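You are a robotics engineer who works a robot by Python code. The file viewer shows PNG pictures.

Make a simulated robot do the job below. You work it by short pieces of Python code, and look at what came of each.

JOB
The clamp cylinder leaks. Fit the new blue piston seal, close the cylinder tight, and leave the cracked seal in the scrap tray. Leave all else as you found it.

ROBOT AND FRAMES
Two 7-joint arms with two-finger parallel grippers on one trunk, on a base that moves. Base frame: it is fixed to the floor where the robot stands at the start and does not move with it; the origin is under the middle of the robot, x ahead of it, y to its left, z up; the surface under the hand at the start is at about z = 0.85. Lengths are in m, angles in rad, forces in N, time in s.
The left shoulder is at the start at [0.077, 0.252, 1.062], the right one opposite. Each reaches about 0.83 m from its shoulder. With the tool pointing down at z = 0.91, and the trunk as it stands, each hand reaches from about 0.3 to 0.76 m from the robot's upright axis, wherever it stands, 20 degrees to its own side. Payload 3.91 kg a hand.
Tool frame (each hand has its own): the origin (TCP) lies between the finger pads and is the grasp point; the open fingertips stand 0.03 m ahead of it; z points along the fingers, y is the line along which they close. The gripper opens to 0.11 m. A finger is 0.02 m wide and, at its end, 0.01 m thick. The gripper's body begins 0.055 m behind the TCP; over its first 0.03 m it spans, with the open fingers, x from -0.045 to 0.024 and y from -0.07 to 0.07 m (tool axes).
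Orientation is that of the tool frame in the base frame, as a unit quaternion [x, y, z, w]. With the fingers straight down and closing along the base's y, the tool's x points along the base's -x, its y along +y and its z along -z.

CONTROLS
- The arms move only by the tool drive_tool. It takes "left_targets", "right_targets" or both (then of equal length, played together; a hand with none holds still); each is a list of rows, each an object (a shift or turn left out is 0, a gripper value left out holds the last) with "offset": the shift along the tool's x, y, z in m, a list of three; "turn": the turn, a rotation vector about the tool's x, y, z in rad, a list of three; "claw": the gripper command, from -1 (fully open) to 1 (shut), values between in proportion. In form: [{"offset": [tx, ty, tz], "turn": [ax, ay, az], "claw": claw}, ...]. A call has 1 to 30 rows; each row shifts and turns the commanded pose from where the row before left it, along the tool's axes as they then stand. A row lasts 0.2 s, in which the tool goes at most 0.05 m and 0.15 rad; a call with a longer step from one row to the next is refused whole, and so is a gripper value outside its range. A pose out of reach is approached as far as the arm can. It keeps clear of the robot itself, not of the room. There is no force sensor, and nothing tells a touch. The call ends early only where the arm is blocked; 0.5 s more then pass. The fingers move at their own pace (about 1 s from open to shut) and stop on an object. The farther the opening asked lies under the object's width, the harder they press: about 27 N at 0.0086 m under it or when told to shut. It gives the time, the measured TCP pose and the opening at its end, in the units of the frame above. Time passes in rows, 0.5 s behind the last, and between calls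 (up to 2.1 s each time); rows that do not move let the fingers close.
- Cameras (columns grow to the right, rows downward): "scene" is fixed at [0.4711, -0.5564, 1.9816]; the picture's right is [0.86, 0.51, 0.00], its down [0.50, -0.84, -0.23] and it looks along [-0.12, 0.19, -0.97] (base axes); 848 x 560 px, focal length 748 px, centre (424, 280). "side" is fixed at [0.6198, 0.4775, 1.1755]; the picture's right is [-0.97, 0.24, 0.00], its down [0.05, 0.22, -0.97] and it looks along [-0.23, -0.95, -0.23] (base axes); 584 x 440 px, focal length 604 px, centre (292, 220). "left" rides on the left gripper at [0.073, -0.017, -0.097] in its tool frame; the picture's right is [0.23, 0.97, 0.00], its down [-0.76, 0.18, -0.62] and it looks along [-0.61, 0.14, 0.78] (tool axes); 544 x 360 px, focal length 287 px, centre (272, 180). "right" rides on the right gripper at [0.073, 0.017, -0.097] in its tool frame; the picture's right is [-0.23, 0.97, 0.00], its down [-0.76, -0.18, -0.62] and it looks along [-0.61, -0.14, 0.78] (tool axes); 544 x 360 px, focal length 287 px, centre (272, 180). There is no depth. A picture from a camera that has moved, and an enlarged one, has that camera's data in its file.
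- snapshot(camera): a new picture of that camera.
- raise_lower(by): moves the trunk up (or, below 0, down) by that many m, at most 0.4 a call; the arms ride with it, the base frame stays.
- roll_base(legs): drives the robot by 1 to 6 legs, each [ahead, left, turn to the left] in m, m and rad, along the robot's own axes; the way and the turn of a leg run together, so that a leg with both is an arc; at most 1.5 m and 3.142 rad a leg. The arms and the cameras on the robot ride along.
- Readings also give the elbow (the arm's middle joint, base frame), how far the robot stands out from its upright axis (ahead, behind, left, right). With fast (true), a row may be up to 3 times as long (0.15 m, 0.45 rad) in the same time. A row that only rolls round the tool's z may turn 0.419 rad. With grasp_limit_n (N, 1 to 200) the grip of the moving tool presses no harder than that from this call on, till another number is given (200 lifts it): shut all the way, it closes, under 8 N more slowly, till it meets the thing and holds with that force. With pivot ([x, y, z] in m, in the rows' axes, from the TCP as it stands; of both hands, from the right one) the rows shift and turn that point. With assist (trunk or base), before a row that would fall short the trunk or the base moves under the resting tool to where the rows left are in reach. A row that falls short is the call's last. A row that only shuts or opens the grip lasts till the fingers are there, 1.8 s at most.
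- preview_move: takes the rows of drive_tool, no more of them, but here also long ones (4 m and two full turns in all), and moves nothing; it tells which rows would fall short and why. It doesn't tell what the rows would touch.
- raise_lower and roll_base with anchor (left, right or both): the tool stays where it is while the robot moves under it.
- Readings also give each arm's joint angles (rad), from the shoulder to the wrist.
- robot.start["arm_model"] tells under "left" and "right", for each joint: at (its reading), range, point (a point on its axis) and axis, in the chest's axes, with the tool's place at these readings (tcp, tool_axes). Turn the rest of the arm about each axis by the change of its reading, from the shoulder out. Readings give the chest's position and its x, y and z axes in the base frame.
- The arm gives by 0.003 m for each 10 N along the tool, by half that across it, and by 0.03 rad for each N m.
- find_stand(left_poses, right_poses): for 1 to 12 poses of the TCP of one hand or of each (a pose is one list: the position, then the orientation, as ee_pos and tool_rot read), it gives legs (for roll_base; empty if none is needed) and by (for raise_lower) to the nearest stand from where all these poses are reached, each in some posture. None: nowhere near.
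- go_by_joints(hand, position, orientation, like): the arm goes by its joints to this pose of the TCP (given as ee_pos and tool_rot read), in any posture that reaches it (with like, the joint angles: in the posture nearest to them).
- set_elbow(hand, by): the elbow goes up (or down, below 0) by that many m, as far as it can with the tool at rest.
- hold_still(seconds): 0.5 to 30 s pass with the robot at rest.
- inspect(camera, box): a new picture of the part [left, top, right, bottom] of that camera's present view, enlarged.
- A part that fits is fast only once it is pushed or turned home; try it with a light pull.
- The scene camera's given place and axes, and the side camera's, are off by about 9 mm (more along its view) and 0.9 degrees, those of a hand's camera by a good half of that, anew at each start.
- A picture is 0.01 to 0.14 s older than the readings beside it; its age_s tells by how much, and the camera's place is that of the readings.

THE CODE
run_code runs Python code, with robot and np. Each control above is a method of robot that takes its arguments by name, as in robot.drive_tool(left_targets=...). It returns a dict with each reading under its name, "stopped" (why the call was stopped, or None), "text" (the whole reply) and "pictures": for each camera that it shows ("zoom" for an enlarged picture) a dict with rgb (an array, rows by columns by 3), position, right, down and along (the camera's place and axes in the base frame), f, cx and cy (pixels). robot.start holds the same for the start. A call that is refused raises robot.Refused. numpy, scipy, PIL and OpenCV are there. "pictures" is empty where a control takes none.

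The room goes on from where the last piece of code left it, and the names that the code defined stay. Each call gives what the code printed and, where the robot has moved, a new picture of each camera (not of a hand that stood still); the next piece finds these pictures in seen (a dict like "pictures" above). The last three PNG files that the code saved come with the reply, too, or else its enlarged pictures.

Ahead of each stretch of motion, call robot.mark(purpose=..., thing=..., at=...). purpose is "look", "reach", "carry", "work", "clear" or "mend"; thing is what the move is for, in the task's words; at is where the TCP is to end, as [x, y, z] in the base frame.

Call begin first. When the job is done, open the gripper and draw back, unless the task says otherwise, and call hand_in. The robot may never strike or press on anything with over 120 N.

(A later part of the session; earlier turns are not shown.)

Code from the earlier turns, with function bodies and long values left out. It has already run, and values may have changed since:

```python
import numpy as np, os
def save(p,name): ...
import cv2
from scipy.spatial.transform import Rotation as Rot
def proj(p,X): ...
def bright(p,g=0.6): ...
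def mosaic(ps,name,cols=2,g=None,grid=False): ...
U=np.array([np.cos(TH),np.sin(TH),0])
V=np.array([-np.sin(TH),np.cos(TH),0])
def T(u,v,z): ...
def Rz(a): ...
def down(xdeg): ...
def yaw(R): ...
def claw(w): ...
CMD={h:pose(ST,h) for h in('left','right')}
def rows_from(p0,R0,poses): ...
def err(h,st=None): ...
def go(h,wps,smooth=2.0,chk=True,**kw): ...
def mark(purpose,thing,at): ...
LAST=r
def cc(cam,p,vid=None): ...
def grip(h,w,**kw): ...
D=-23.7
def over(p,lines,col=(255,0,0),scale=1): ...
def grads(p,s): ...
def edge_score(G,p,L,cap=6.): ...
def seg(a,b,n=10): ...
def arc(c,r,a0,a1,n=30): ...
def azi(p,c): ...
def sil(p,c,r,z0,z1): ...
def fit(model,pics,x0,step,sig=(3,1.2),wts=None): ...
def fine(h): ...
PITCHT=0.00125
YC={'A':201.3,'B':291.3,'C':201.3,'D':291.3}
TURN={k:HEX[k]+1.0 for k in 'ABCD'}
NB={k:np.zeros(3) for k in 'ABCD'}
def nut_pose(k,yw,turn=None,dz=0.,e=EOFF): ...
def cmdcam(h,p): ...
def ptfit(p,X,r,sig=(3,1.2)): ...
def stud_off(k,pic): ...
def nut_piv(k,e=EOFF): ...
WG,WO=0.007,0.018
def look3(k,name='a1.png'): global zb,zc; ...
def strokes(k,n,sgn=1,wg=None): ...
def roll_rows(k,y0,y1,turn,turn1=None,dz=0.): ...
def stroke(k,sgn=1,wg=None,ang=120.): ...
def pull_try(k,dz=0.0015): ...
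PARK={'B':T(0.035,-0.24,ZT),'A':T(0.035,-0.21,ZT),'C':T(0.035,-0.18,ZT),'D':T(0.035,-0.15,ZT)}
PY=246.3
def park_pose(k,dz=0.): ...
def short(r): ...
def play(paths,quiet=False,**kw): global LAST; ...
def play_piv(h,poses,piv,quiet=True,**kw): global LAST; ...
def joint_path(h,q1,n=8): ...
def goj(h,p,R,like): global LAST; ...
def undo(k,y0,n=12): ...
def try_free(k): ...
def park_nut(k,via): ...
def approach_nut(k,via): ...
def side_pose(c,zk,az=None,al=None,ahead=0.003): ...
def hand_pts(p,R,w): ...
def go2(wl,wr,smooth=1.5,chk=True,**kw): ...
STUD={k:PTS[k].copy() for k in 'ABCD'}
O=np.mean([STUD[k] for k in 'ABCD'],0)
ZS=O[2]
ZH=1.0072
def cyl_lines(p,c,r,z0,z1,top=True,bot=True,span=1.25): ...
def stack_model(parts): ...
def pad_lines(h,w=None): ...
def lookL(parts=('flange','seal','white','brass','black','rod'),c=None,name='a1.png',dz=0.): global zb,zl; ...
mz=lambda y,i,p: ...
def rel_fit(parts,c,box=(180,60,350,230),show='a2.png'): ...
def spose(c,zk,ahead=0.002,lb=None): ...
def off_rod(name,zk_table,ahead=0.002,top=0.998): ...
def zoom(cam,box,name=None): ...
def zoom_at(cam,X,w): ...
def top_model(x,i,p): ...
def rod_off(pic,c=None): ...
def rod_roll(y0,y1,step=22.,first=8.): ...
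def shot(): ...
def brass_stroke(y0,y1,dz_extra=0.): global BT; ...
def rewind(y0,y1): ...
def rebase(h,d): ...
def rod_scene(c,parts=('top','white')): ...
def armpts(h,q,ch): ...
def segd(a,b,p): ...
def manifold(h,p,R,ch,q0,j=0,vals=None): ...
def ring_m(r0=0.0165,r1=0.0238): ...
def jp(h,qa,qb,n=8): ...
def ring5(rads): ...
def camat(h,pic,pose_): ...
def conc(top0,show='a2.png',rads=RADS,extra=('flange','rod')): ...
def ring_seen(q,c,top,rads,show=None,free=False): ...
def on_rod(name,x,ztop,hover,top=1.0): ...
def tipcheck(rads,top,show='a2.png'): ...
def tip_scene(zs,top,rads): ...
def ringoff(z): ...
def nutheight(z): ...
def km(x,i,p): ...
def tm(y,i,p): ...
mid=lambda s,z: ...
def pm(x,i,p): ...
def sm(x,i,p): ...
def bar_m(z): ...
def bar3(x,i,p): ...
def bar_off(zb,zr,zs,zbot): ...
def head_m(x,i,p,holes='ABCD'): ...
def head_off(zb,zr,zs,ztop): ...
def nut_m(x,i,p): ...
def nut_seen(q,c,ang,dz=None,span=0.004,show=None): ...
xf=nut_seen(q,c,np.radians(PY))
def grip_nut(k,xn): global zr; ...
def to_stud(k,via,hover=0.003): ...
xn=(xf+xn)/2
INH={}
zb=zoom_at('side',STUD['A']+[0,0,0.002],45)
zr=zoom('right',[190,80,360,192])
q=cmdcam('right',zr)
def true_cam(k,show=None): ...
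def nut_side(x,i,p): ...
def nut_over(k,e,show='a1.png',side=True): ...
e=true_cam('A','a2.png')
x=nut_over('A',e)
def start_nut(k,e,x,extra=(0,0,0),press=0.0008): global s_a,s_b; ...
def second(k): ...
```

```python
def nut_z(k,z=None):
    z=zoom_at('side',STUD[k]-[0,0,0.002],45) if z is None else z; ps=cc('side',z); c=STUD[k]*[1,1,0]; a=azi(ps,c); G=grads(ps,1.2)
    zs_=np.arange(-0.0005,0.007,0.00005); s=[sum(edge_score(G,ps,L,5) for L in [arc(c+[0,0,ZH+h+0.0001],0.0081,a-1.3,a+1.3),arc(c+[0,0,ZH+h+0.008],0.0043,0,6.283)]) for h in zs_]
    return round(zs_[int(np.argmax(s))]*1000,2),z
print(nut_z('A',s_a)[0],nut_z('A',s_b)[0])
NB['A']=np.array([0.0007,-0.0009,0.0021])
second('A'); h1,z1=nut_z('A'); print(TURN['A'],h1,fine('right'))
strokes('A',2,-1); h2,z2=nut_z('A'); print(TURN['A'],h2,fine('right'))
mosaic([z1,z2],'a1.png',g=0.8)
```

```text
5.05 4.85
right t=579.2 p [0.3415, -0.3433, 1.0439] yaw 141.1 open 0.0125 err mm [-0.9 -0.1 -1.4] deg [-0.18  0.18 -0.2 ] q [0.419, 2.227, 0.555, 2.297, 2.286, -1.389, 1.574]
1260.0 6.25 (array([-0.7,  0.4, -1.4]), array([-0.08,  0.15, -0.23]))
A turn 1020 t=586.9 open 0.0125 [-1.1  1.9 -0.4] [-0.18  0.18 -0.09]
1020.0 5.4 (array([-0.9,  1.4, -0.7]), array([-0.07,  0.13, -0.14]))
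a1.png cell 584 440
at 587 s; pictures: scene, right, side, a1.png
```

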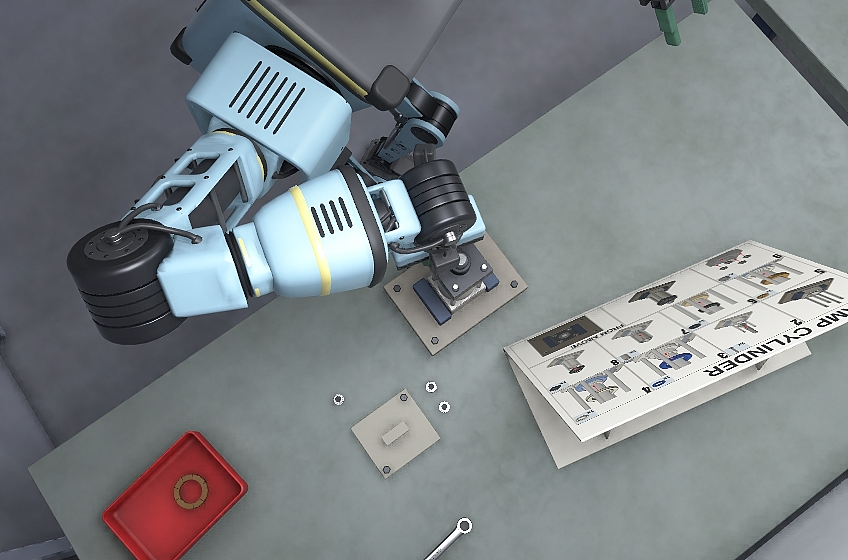

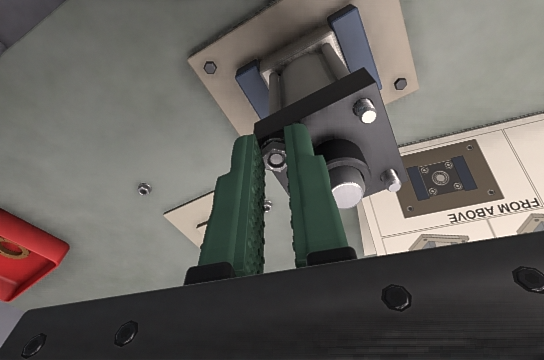

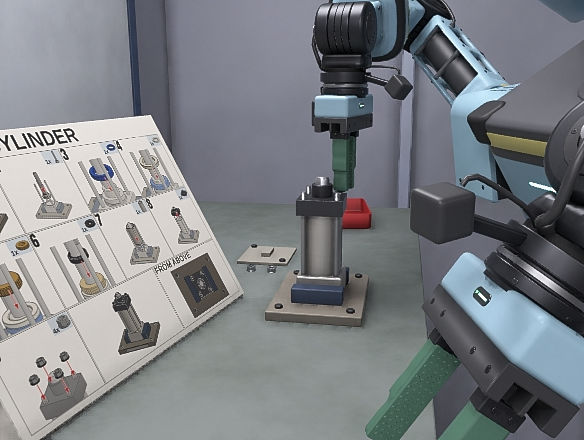

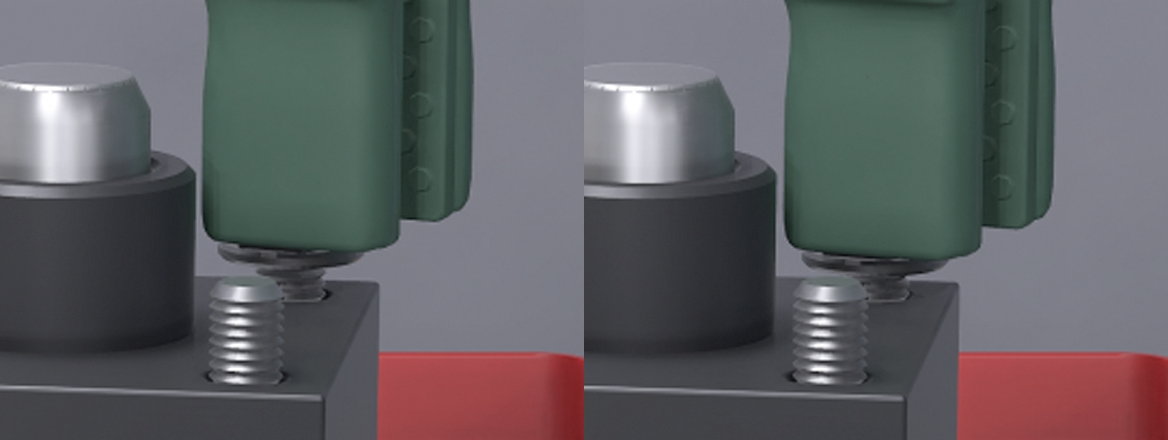

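```python
def nut_z(k,z=None,h0=None):
    z=zoom_at('side',STUD[k]-[0,0,0.002],45) if z is None else z; ps=cc('side',z); c=STUD[k]*[1,1,0]; a=azi(ps,c); G=grads(ps,1.2)
    h0=TURN[k]/360*PITCHT if h0 is None else h0
    zs_=h0+np.arange(-0.0008,0.0008,0.00003); s=[edge_score(G,ps,arc(c+[0,0,ZH+h+0.0001],0.0081,a-1.3,a+1.3),5) for h in zs_]
    return round(zs_[int(np.argmax(s))]*1000,2),z
print(nut_z('A',z2)[0]); NB['A'][2]=0.0016
strokes('A',8,-1); h2,z2=nut_z('A'); print(TURN['A'],h2,fine('right'))
zr=zoom('right',[225,110,325,176]); mosaic([z2,zr],'a1.png',g=0.8)
```

```text
3.7
A turn 780 t=594.6 open 0.0125 [ 0.6 -0.1 -0.4] [-0.08 -0.22 -0.09]
A turn 540 t=602.2 open 0.0126 [-0.8  0.9 -1.4] [-0.08 -0.22 -0.09]
A turn 300 t=610.6 open 0.0126 [-1.1  1.1 -0.9] [ 0.11 -0.04 -0.2 ]
A turn 60 t=618.4 open 0.0125 [-1.1 -0.3 -0.6] [ 0.    0.   -0.09]
60.0 0.1 (array([-0.3,  0.3, -0.5]), array([ 0.  ,  0.15, -0.14]))
a1.png cell 584 440
at 618 s; pictures: scene, right, side, a1.png
```

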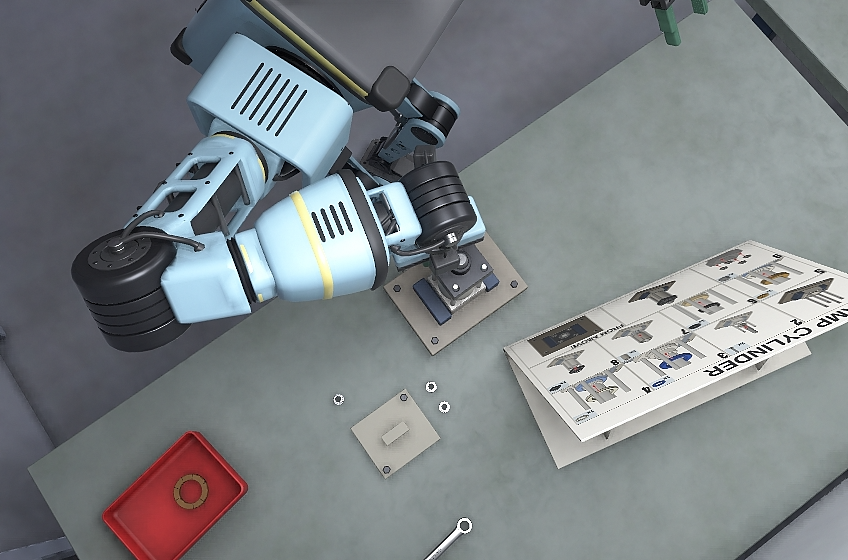

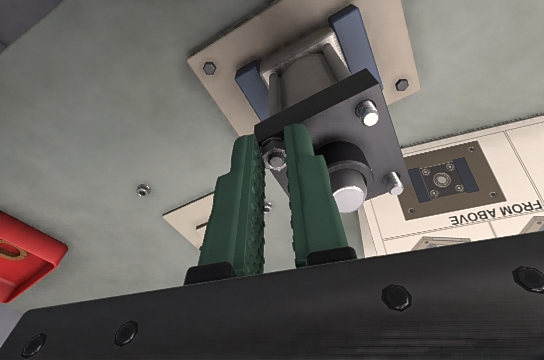

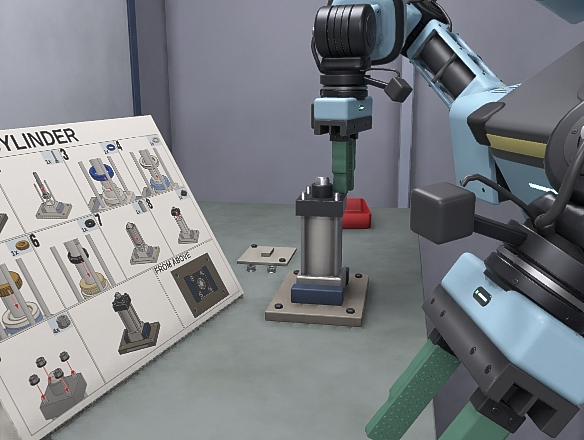

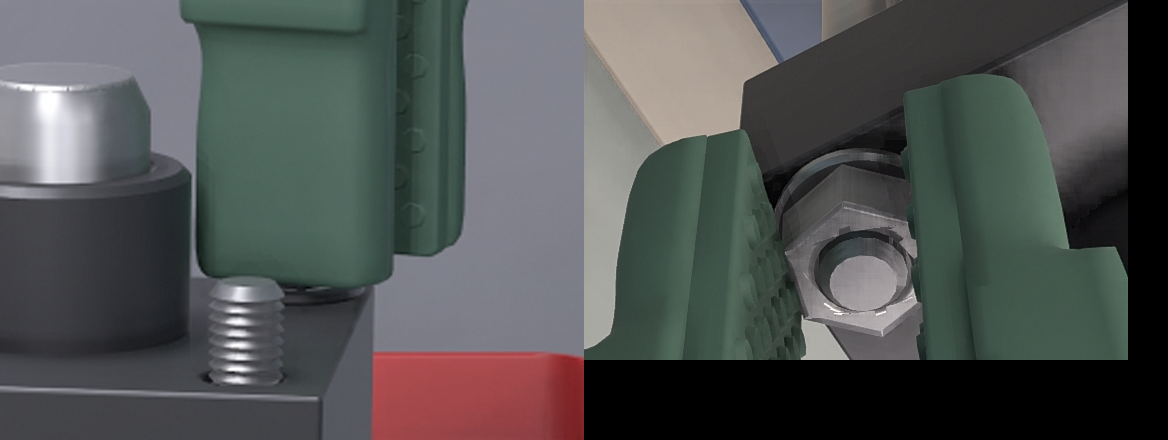

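```python
def hexlag(k):
    zr=zoom('right',[235,120,315,173]); q=cmdcam('right',zr); t,R=CMD['right']; c=STUD[k]*[1,1,0]+[0,0,ZH]; ang=np.radians(yaw(R))
    G=grads(q,1.5); f=fine('right')[0]/1000; c=c-f
    best=max((sum(edge_score(G,q,L,4) for L in nut_m(np.r_[c[0]+a,c[1]+b,c[2],ang+np.radians(g)],0,q)[:2]),a,b,g) for a in np.arange(-0.0016,0.0017,0.0004) for b in np.arange(-0.0016,0.0017,0.0004) for g in range(-6,54,6))
    y=fit(lambda y,i,p:nut_m(np.r_[y[:2],c[2],y[2]],i,p)[:2],[q],[c[0]+best[1],c[1]+best[2],ang+np.radians(best[3])],[0.0002,0.0002,0.03],sig=(1.5,1.0))
    return np.degrees(y[2]-ang),over(bright(q,0.7),nut_m(np.r_[y[:2],c[2],y[2]],0,q)[:2])
k='A'; y0=YC[k]+60
rows=[nut_pose(k,YC[k]-60,60.)+(claw(WO),)]+roll_rows(k,YC[k]-60,y0,60.)+[nut_pose(k,y0,60.)+(claw(WG),)]+[nut_pose(k,y0-a,60.) for a in(12,24,30)]
r=play_piv('right',rows,nut_piv(k),quiet=False); l,im1=hexlag(k); print('30:',l,fine('right')); ims=[im1]; done=30
while done<90 and l<4:
    r=play_piv('right',[nut_pose(k,y0-done-a,60.) for a in(6,12)],nut_piv(k),quiet=False); done+=12; l,im=hexlag(k); print(done,l,fine('right')); ims.append(im)
mosaic(ims,'a1.png',cols=3); print(nut_z('A',h0=0.)[0])
```

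```text
right t=621.6 p [0.3425, -0.3501, 1.0394] yaw 231.0 open 0.0125 err mm [-0.7  0.1 -1.2] deg [ 0.1   0.05 -0.27] q [0.182, 2.049, 0.841, 2.304, 2.169, -1.559, 0.122]
30: 0.6390953125456482 (array([-0.6,  0. , -1.1]), array([ 0.05,  0.07, -0.27]))
right t=622.3 p [0.3415, -0.3493, 1.0397] yaw 219.0 open 0.0125 err mm [-1.   0.2 -0.9] deg [ 0.07  0.15 -0.29] q [0.194, 2.053, 0.833, 2.302, 2.178, -1.557, 0.33]
42 -1.0555419359050968 (array([-1.3,  0.6, -0.8]), array([ 0.05,  0.13, -0.31]))
right t=623.0 p [0.3414, -0.3486, 1.0406] yaw 207.3 open 0.0125 err mm [-0.5  0.  -0. ] deg [ 0.11  0.03 -0.01] q [0.223, 2.066, 0.798, 2.306, 2.185, -1.538, 0.525]
54 0.7198688211493414 (array([-0.2,  0.3, -0. ]), array([0.11, 0.08, 0.01]))
right t=623.8 p [0.3413, -0.3478, 1.0402] yaw 195.4 open 0.0126 err mm [-0.2 -0.2 -0.4] deg [ 0.02 -0.11  0.1 ] q [0.255, 2.082, 0.763, 2.307, 2.196, -1.518, 0.723]
66 0.7670183220278212 (array([-1.1,  0.7, -0.9]), array([ 0.09, -0.05,  0.1 ]))
right t=624.6 p [0.3413, -0.3465, 1.0391] yaw 183.4 open 0.0129 err mm [-0.1  0.1 -1.5] deg [ 0.23 -0.11  0.14] q [0.284, 2.101, 0.724, 2.309, 2.206, -1.496, 0.922]
78 11.578308795473054 (array([-0.6,  0.8, -1.5]), array([ 0.22, -0.04,  0.1 ]))
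a1.png cell 544 360
0.28
at 625 s; pictures: scene, right, side, a1.png
```

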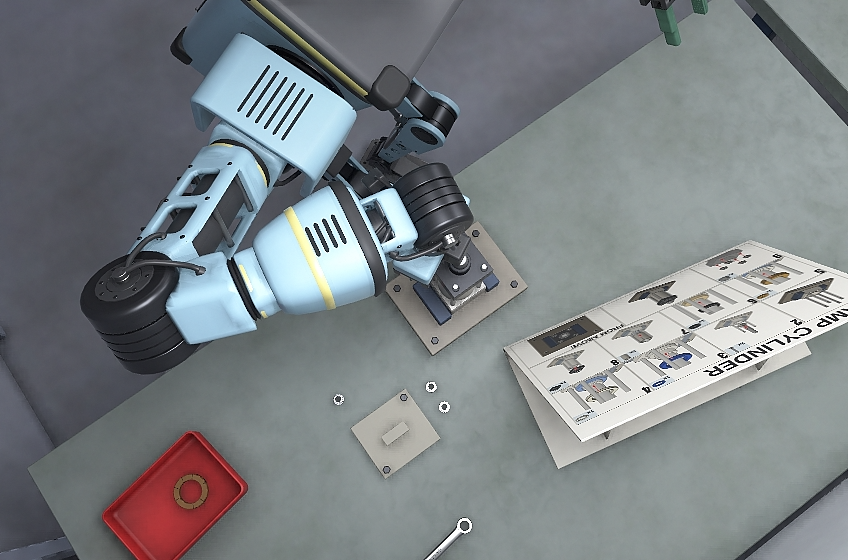

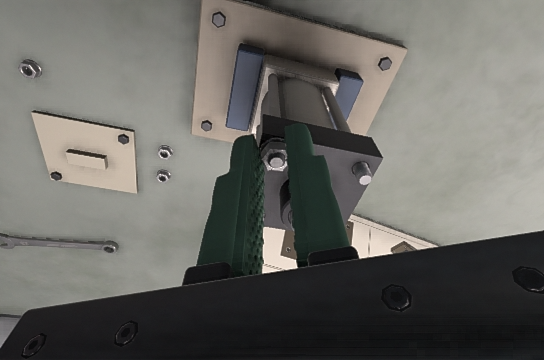

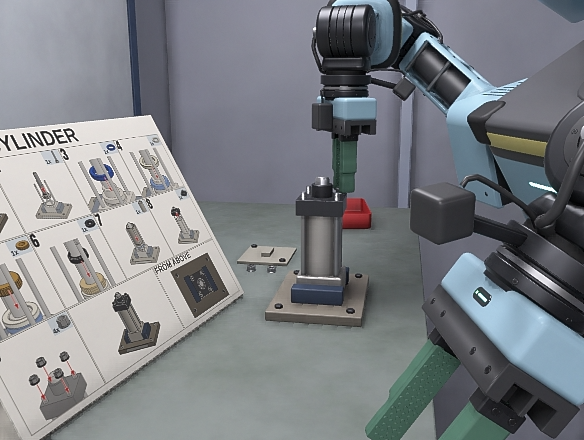

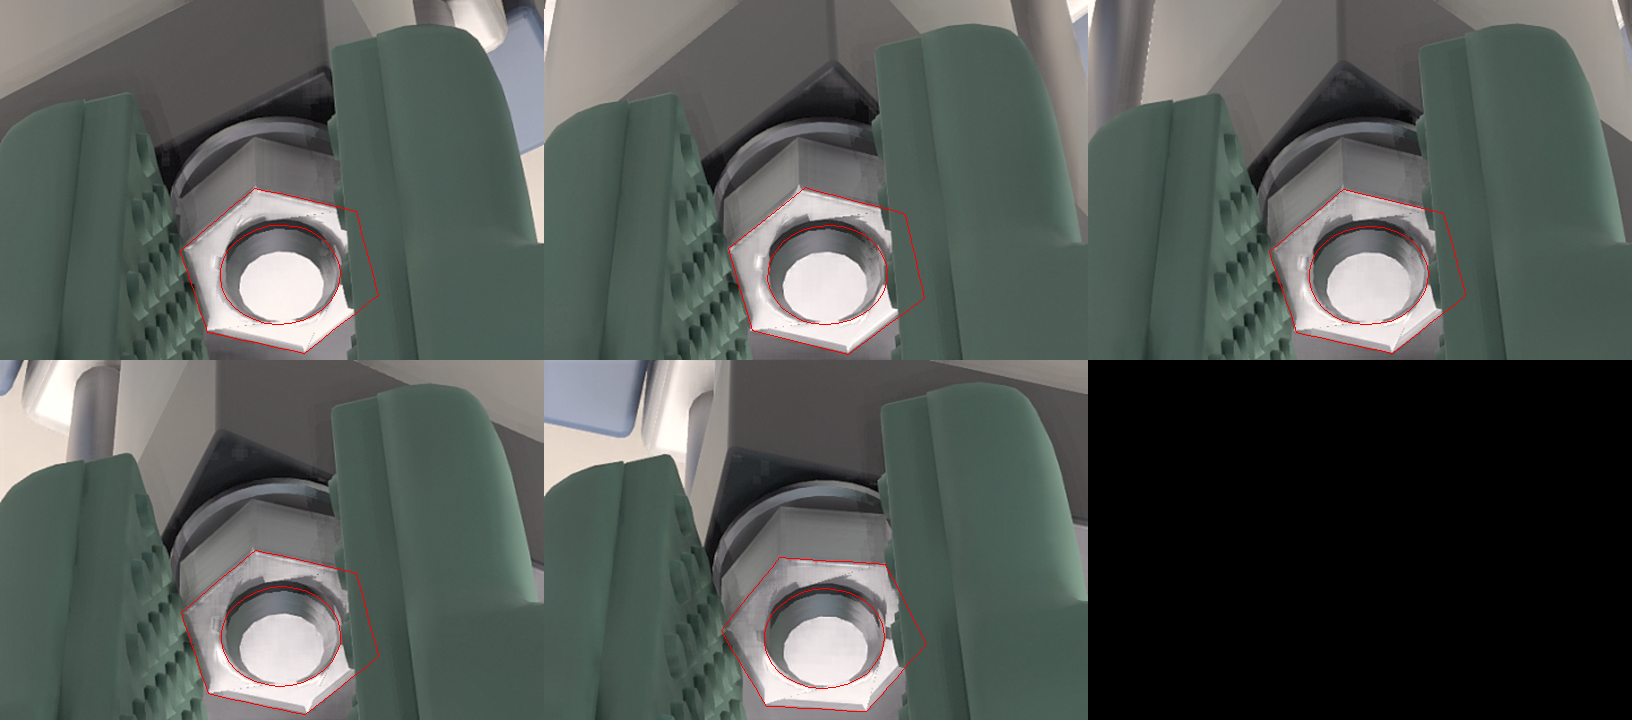

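```python
HEX={'A':195.0-D}
def fetch(k,via):
    global zr
    t,R=CMD['right']; mark('clear','nut',t+[0,0,0.035])
    play({'right':[(t,R,claw(WO))]},quiet=True)
    p,Rp=park_pose(k); mark('reach','nut',p)
    go('right',[dict(p=t+[0,0,0.012],v=0.008),dict(p=t+[0,0,0.04],v=0.025)]+via+[dict(p=p+[-0.006,0.003,0.075],R=Rp,w=0.0205),dict(p=p+[0,0,0.028],v=0.028),dict(p=p+[0,0,0.011],v=0.009)],smooth=1.6)
    zr=zoom('right',[225,100,325,190]); q=cmdcam('right',zr); f=fine('right'); print(f)
    xf=nut_seen(q,PARK[k],np.radians(PY)); xn=nut_seen(q,PARK[k],np.radians(PY),-f[0][2]/1000,show='a1.png'); return (xf+xn)/2
xn=fetch('C',[dict(p=T(0.06,-0.085,1.065),R=down(215))])
```

```text
right t=628.8 p [0.4535, -0.4914, 0.8911] yaw 245.9 open 0.0204 err mm [-0.4  0.4 -1.4] deg [ 0.16 -0.03 -0.38] q [-0.157, 1.906, 0.62, 1.915, 1.768, -1.367, -0.618]
(array([-0.7,  0.4, -1.3]), array([ 0.16,  0.03, -0.37]))
nut seen: base [ 0.95 -1.46  1.93] tool [ 0.96 -1.46 -1.93] turned -0.5
nut seen: base [ 1.14 -1.2   1.3 ] tool [ 0.64 -1.53 -1.3 ] turned 0.4
at 629 s; pictures: scene, right, side, a1.png
```

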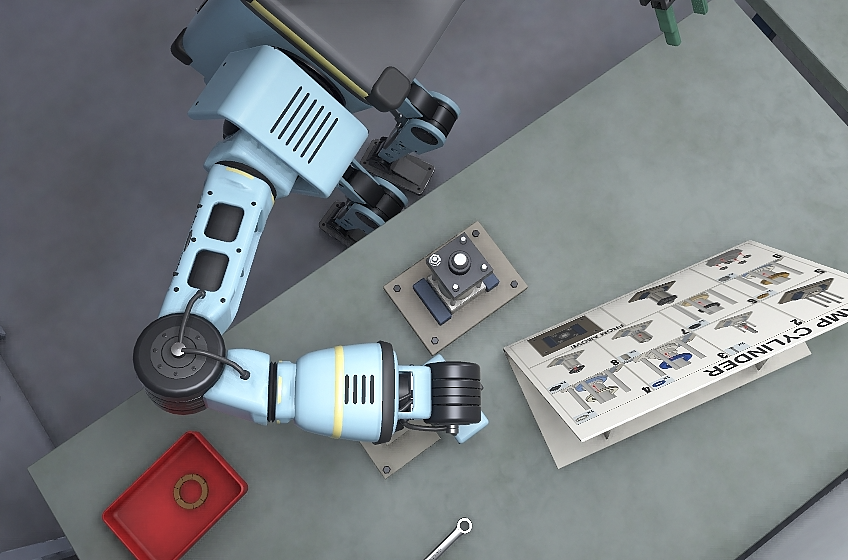

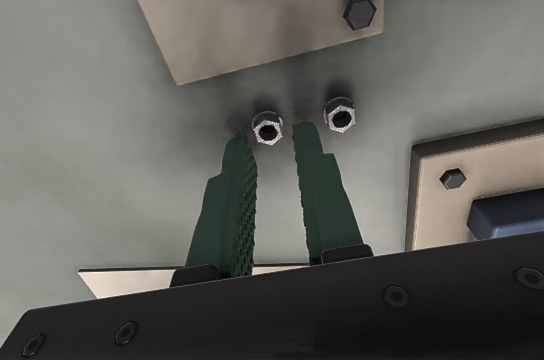

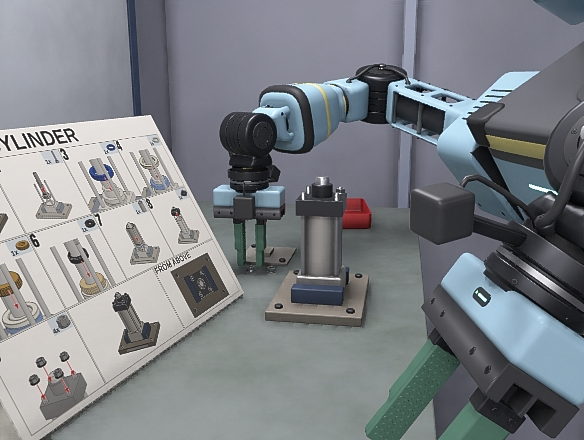

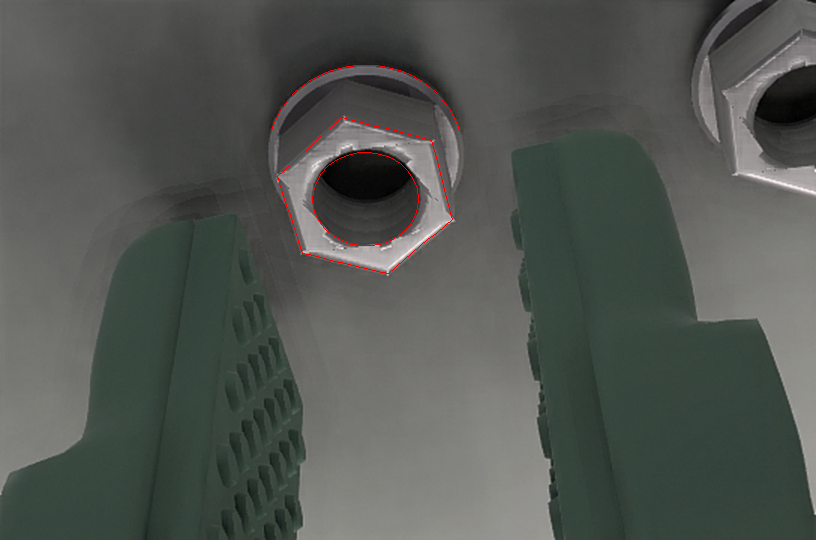

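```python
def grip_nut(k,xn,bias=0.0004):
    global zr
    p,R=park_pose(k); p=p+(xn[:3]-PARK[k])+R[:,0]*bias
    go('right',[dict(p=p+[0,0,0.007],w=0.0195,v=0.0025),dict(p=p,v=0.003)],smooth=1.,chk=False,quiet=True)
    grip('right',WG)
    zr=zoom('right',[225,105,325,180]); q=cmdcam('right',zr); x=nut_seen(q,xn[:3],np.radians(PY),0.,span=0.0024,show='a3.png')
    return R.T@(x[:3]-p)
k='C'; INH[k]=grip_nut(k,xn); print('in hand',np.round(INH[k]*1000,2))
NB[k]=np.array([0.0006,-0.0007,0.0014])
to_stud(k,[dict(p=T(0.122,-0.11,0.97)),dict(p=T(0.09,-0.06,1.072)),dict(p=T(0.055,0.005,1.082))])
e=true_cam(k,'a2.png'); x=nut_over(k,e)
```

```text
right t=630.6 p [0.4537, -0.4941, 0.8841] yaw 245.9 open 0.0126 err mm [-1.1 -0.6  1. ] deg [ 0.16 -0.03 -0.38] q [-0.175, 1.906, 0.613, 1.911, 1.758, -1.346, -0.621]
nut seen: base [-0.11 -0.48  0.  ] tool [ 0.48 -0.09  0.  ] turned 2.0
in hand [ 5.08 -0.09 31.3 ]
right t=634.0 p [0.4087, -0.3171, 1.0525] yaw 260.9 open 0.0126 err mm [ 0.1  0.7 -0.6] deg [ 0.01  0.16 -0.38] q [0.003, 2.25, 0.939, 2.073, 2.183, -1.504, -0.45]
hand error by the head [-0.84  1.44 -0.84] by readings [ 0.1  0.8 -0.4]
nut from stud top [0.15 0.53 4.07] in hand [ 5.15 -0.42 31.09]
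a1.png cell 761 572
at 634 s; pictures: scene, right, side, a3.png, a2.png, a1.png
```

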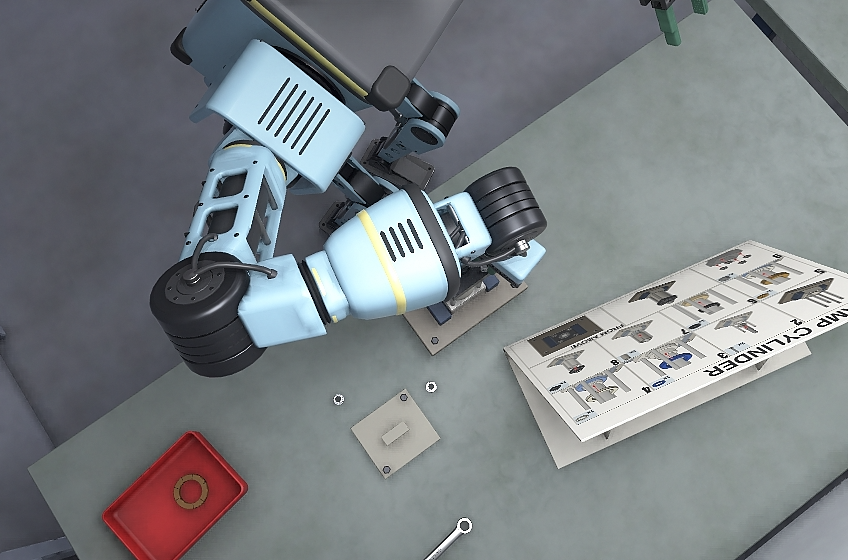

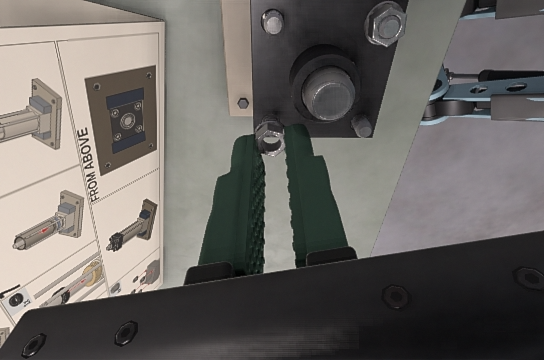

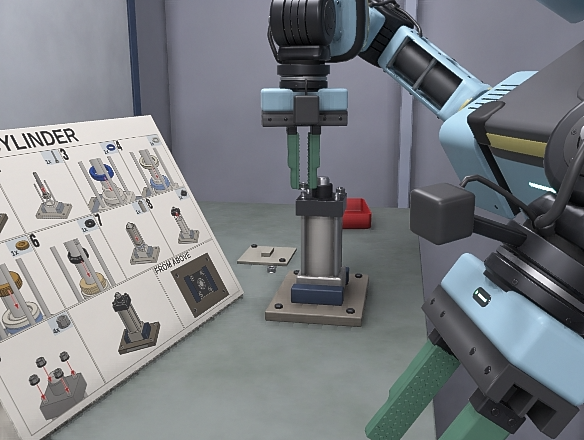

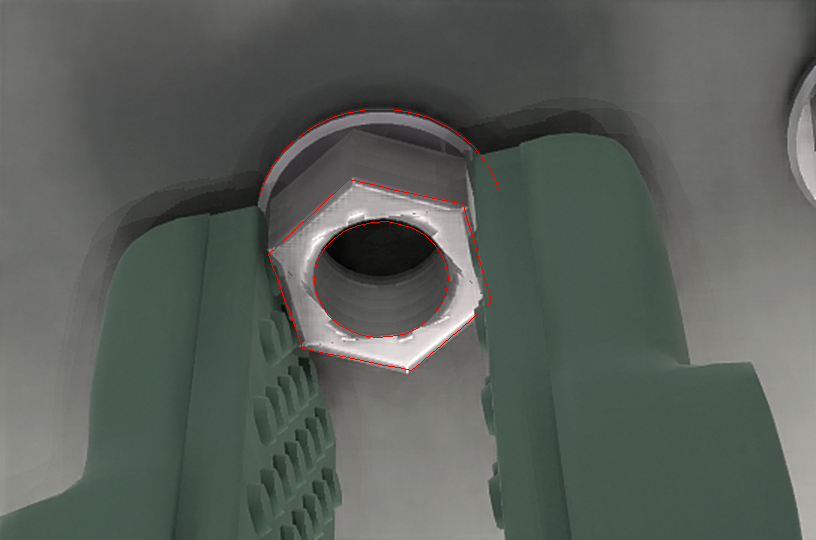

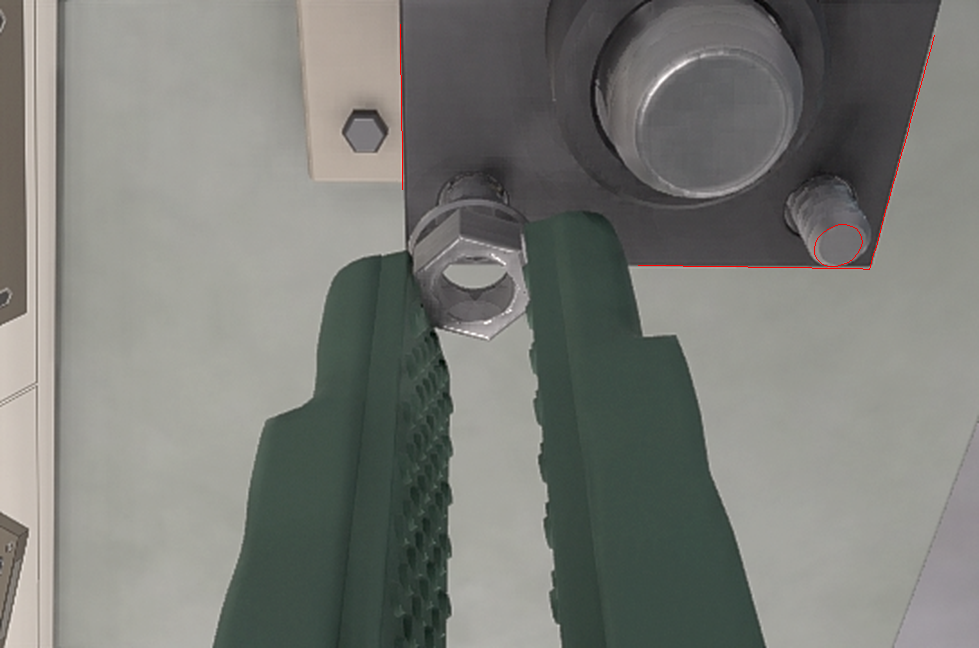

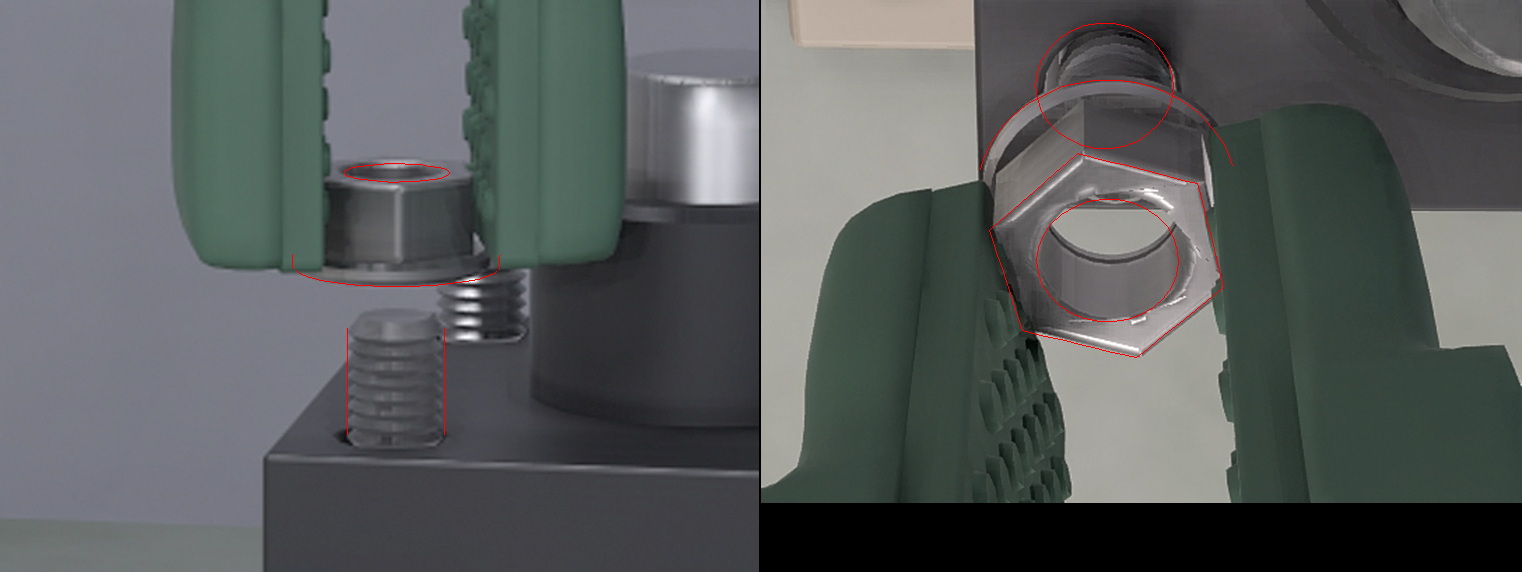

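```python
def start_nut(k,e,x,dxy,press=0.0007):
    global s_a,s_b
    t,R=CMD['right']; inh=R.T@(x-t-e); ee=abs(inh[0]); y0=YC[k]+60; TURN[k]=1440.
    p=t+np.r_[dxy,ZH+0.005-x[2]-press]; NB[k]=np.zeros(3); NB[k]=p-nut_pose(k,y0,e=ee)[0]; print('NB',np.round(NB[k]*1000,2),'e',round(ee,4))
    mark('work','nut',p)
    go('right',[dict(p=np.r_[p[:2],t[2]-(x[2]-ZS)+0.0005],v=0.0018),dict(p=p,v=0.002)],smooth=1.,chk=False)
    h,s_a=nut_z(k); f=fine('right'); print('on the stud at',h,f)
    assert f[0][2]-e[2]*1000<2.6
    ys=[y0-a for a in(12,33,54,75,96,115)]
    rows=[nut_pose(k,y,1440.,e=ee) for y in ys]+[nut_pose(k,y0-120,1320.,e=ee)]; TURN[k]=1320.
    play_piv('right',rows,nut_piv(k,ee),quiet=False)
    h,s_b=nut_z(k); print('after 120',h,fine('right'))
    NB[k][2]+=press+(0.0316-inh[2])
start_nut(k,e,x,[0.00015,-0.0004])
strokes(k,2,-1); h2,z2=nut_z(k); print(TURN[k],h2,fine('right')); mosaic([s_a,s_b,z2],'a1.png',cols=3,g=0.8)
```

```text
NB [ 0.73 -1.25 -0.38] e 0.0051
right t=635.6 p [0.4083, -0.3177, 1.0445] yaw 260.8 open 0.0126 err mm [-0.4  0.5  1.1] deg [ 0.01  0.16 -0.47] q [-0.005, 2.244, 0.927, 2.091, 2.168, -1.487, -0.445]
on the stud at 5.07 (array([-1. ,  0.5,  0.7]), array([ 0.07,  0.11, -0.41]))
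right t=637.4 p [0.4113, -0.3264, 1.0426] yaw 140.8 open 0.0126 err mm [-0.7  0.2 -0.4] deg [ 0.25  0.03 -0.45] q [0.175, 2.342, 0.667, 2.08, 2.262, -1.351, 1.52]
after 120 4.68 (array([-0.8,  0.7, -0.7]), array([ 0.29,  0.08, -0.43]))
C turn 1080 t=644.8 open 0.0126 [-1.6  0.5 -0.1] [ 0.36 -0.01 -0.45]
1080.0 3.85 (array([-0.8,  0.8, -0.6]), array([ 0.4 ,  0.05, -0.47]))
a1.png cell 584 440
at 645 s; pictures: scene, right, side, a1.png
```

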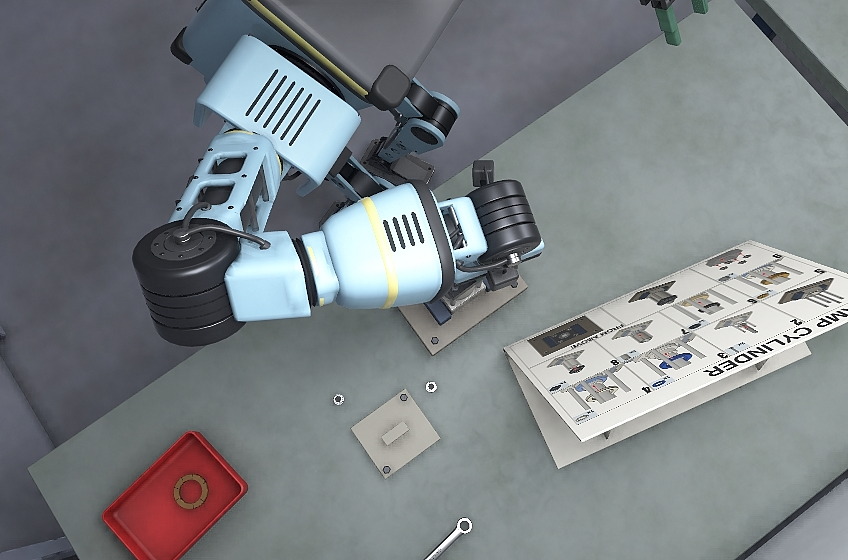

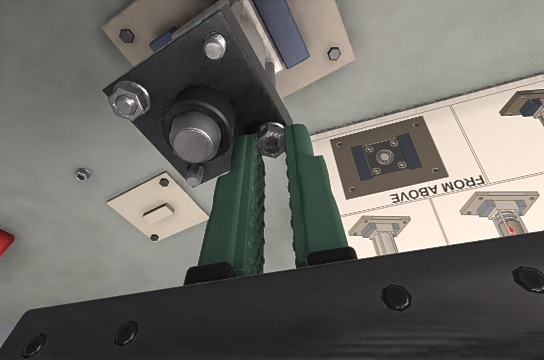

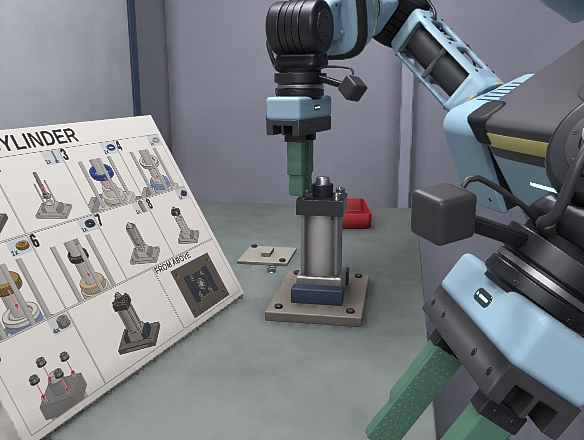

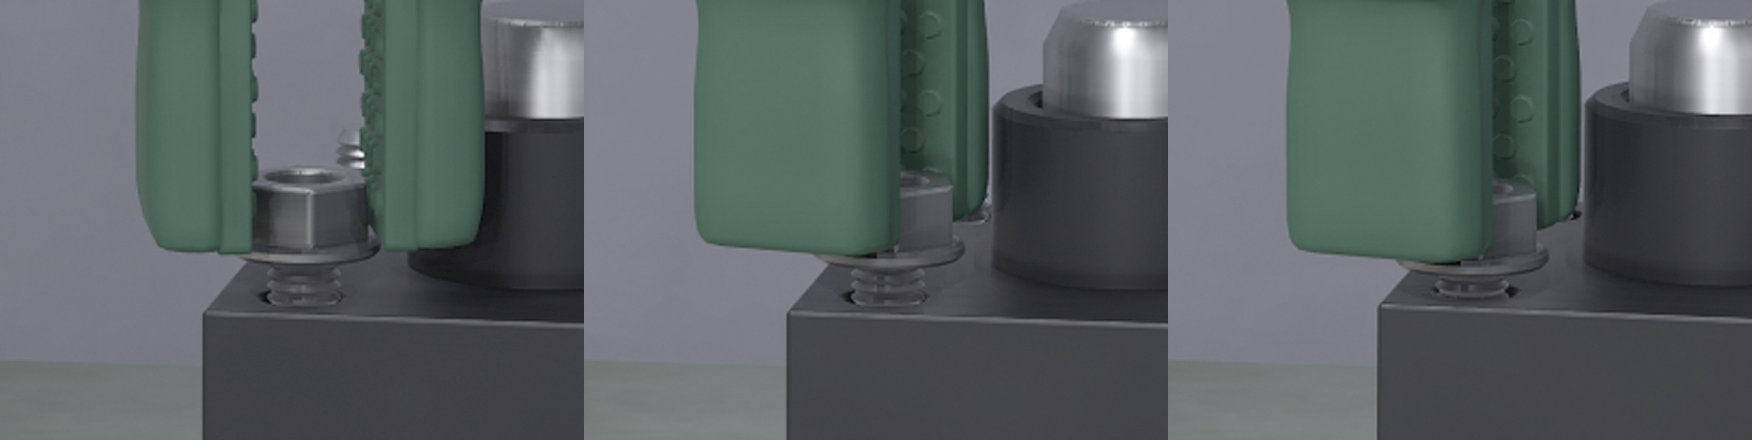

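```python
zb=zoom('side',[290,168,356,222]); ps=cc('side',zb)
def hs(x,i,p):
    Rr=Rot.from_rotvec(x[3]*V).as_matrix(); c=T(x[0],0,x[1]); C=lambda a,b,dz=0:c+Rr@Rz(x[2])@(a*0.0325*U+b*0.0325*V+[0,0,dz])
    return [seg(C(1,1),C(1,1,-0.022)),seg(C(-1,1),C(-1,1,-0.022)),seg(C(-1,-1),C(-1,-1,-0.022)),seg(C(1,1,-0.022),C(-1,1,-0.022)),seg(C(1,1),C(-1,1)),seg(C(-1,1,-0.022),C(-1,-1,-0.022))]
y=fit(hs,[ps],[0,ZH,0,0],[0.0003,0.0003,0.005,0.005],sig=(2,1.2)); print('u %.2f z %.2f yaw %.2f tilt %.2f'%(y[0]*1000,(y[1]-ZH)*1000,np.degrees(y[2]),np.degrees(y[3])))
save(over(bright(ps,0.7),hs(y,0,ps)+[arc(np.r_[O[:2],0.9014+0.1336],0.0081,0,6.283)],scale=2),'a1.png')
zb=zoom_at('side',np.r_[O[:2],0.915],70); save(bright(zb,0.8),'a2.png')
```

```text
u -0.31 z 0.05 yaw 0.19 tilt -0.45
at 645 s; pictures: a1.png, a2.png
```

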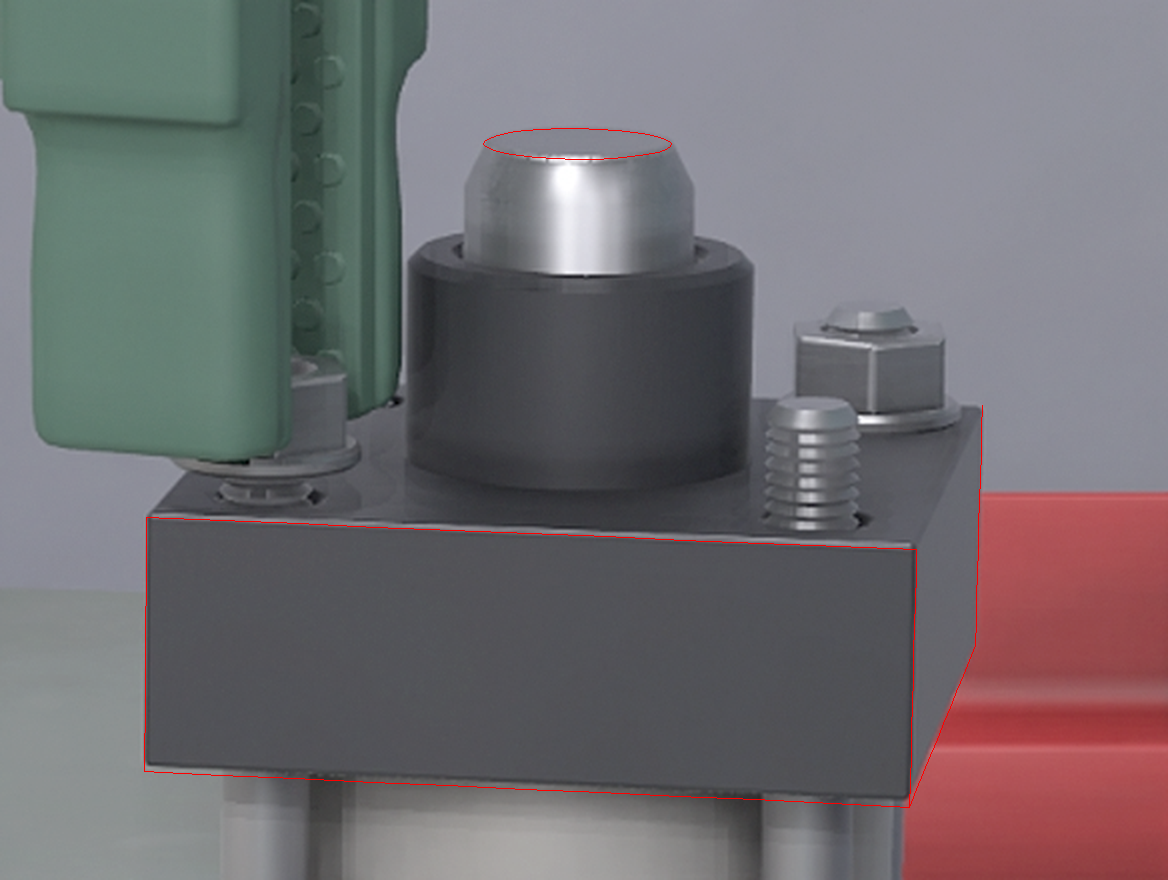

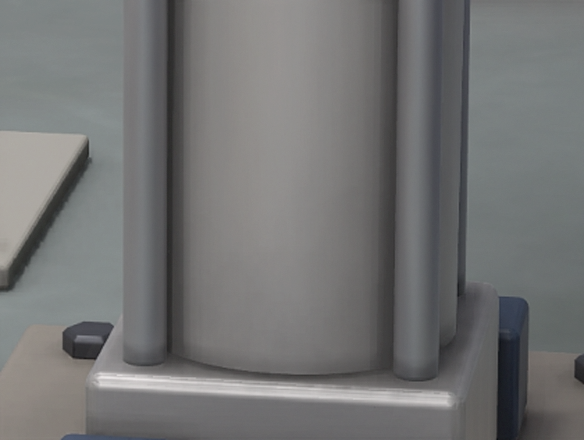

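```python
nut_pose.__defaults__=(None,0.,0.0059); nut_piv.__defaults__=(0.0059,); WO=0.0176
strokes(k,8,-1); h2,z2=nut_z(k); print(TURN[k],h2,fine('right'))
def head_state(name='a1.png'):
    zb=zoom('side',[290,168,356,222]); ps=cc('side',zb)
    y=fit(hs,[ps],[0,ZH,0,0],[0.0003,0.0003,0.005,0.005],sig=(2,1.2)); print('head: u %.2f z %.2f yaw %.2f tilt %.2f'%(y[0]*1000,(y[1]-ZH)*1000,np.degrees(y[2]),np.degrees(y[3])))
    save(over(bright(ps,0.7),hs(y,0,ps),scale=1.6),name)
head_state()
```

```text
Traceback (most recent call last):
  File "code174", line 2, in <module>
    strokes(k,8,-1); h2,z2=nut_z(k); print(TURN[k],h2,fine('right'))
    ~~~~~~~^^^^^^^^
  File "code51", line 12, in strokes
    r=play_piv('right',rows,nut_piv(k)); e=err('right')
  File "code57", line 32, in play_piv
    r=robot.drive_tool(**{h+'_targets':rows},pivot=[float(x) for x in piv],**kw); LAST=r
Refused: row 2 steps farther than a row can; nothing moved
at 645 s; pictures: scene, side
```

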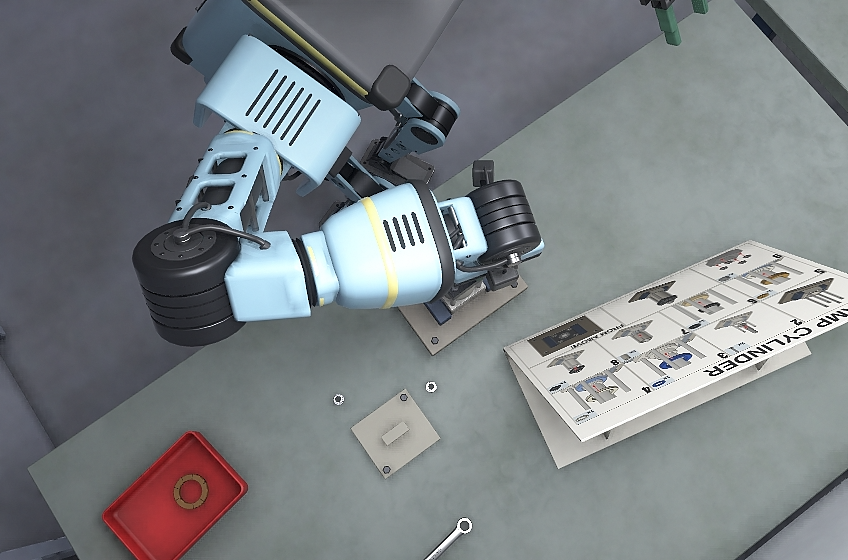

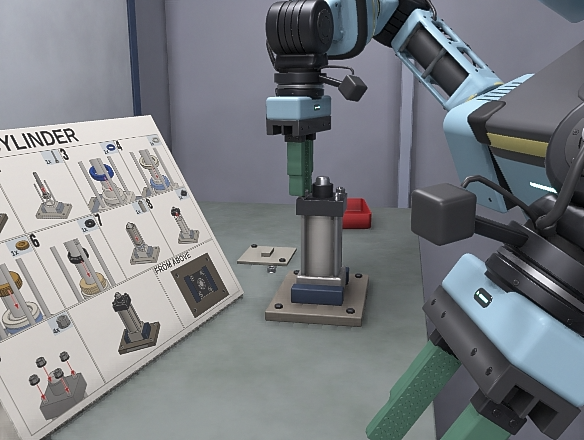

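```python
TURN['C']=1080.
rows=stroke('C',-1); TURN['C']=1080.
piv=np.array(nut_piv('C')); p0,R0=CMD['right']
for row in rows_from(p0+R0@piv,R0,[(q[0]+q[1]@piv,q[1])+tuple(q[2:]) for q in rows])[:4]: print(row)
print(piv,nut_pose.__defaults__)
```

```text
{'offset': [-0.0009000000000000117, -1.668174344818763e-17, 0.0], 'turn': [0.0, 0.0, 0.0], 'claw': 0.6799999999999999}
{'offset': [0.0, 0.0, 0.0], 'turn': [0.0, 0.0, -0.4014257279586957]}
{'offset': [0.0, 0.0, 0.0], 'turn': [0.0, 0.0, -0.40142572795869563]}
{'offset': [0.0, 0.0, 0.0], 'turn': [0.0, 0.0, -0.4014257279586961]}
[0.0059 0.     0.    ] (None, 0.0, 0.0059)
at 645 s; pictures: none, as the robot has not moved
```

```python
EE=0.0057; nut_pose.__defaults__=(None,0.,EE); nut_piv.__defaults__=(EE,)
def down_stroke(k,ang=120.):
    y0=YC[k]+60; y1=YC[k]-60; t0=TURN[k]; t1=t0-ang; n=int(np.ceil(ang/19.9))
    rows=[nut_pose(k,y1,t0)+(claw(WO),)]+[nut_pose(k,y1+115*i/6,t0) for i in range(1,7)]+[nut_pose(k,y0,t0),nut_pose(k,y0,t0)+(claw(WG),)]
    a1=ang-4; n=int(np.ceil(a1/19.5)); rows+=[nut_pose(k,y0-a1*i/n,t0) for i in range(1,n+1)]+[nut_pose(k,y0-ang,t1)]
    r=play_piv('right',rows,nut_piv(k)); TURN[k]=t1; e=err('right')
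    print(k,'turn %.0f'%TURN[k],'t=%.1f'%r['time_s'],'open',r['right_opening'],e[0],e[1]); assert 0.0115<r['right_opening']<0.0138
for i in range(8): down_stroke(k)
h2,z2=nut_z(k); print(TURN[k],h2,fine('right'))
def head_state(name='a1.png'):
    zb=zoom('side',[290,168,356,222]); ps=cc('side',zb)
    y=fit(hs,[ps],[0,ZH,0,0],[0.0003,0.0003,0.005,0.005],sig=(2,1.2)); print('head: u %.2f z %.2f yaw %.2f tilt %.2f'%(y[0]*1000,(y[1]-ZH)*1000,np.degrees(y[2]),np.degrees(y[3])))
    save(over(bright(ps,0.7),hs(y,0,ps),scale=1.6),name)
head_state()
```

```text
C turn 960 t=649.1 open 0.0126 [-1.5  2.3 -2.6] [ 0.51  0.06 -0.09]
C turn 840 t=653.6 open 0.0126 [-1.4  2.1 -2. ] [ 0.51  0.06 -0.09]
C turn 720 t=658.2 open 0.0126 [-1.5  2.2 -2.2] [ 0.36 -0.01 -0.35]
C turn 600 t=662.5 open 0.0126 [-1.8  2.6 -1.4] [0.25 0.03 0.06]
C turn 480 t=666.9 open 0.0126 [-1.5  2.5 -1. ] [ 0.22  0.29 -0.09]
C turn 360 t=671.3 open 0.0126 [-1.4  2.9 -0.1] [ 0.29  0.14 -0.09]
C turn 240 t=675.8 open 0.0126 [-0.4  1.4 -0.8] [ 0.25  0.03 -0.2 ]
C turn 120 t=680.4 open 0.0126 [-0.7  1.9  0.1] [0.33 0.25 0.06]
120.0 0.49 (array([-1.2,  1.6, -0.8]), array([0.34, 0.28, 0.02]))
head: u 0.13 z 0.21 yaw -0.12 tilt -0.04
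at 680 s; pictures: scene, right, side, a1.png
```

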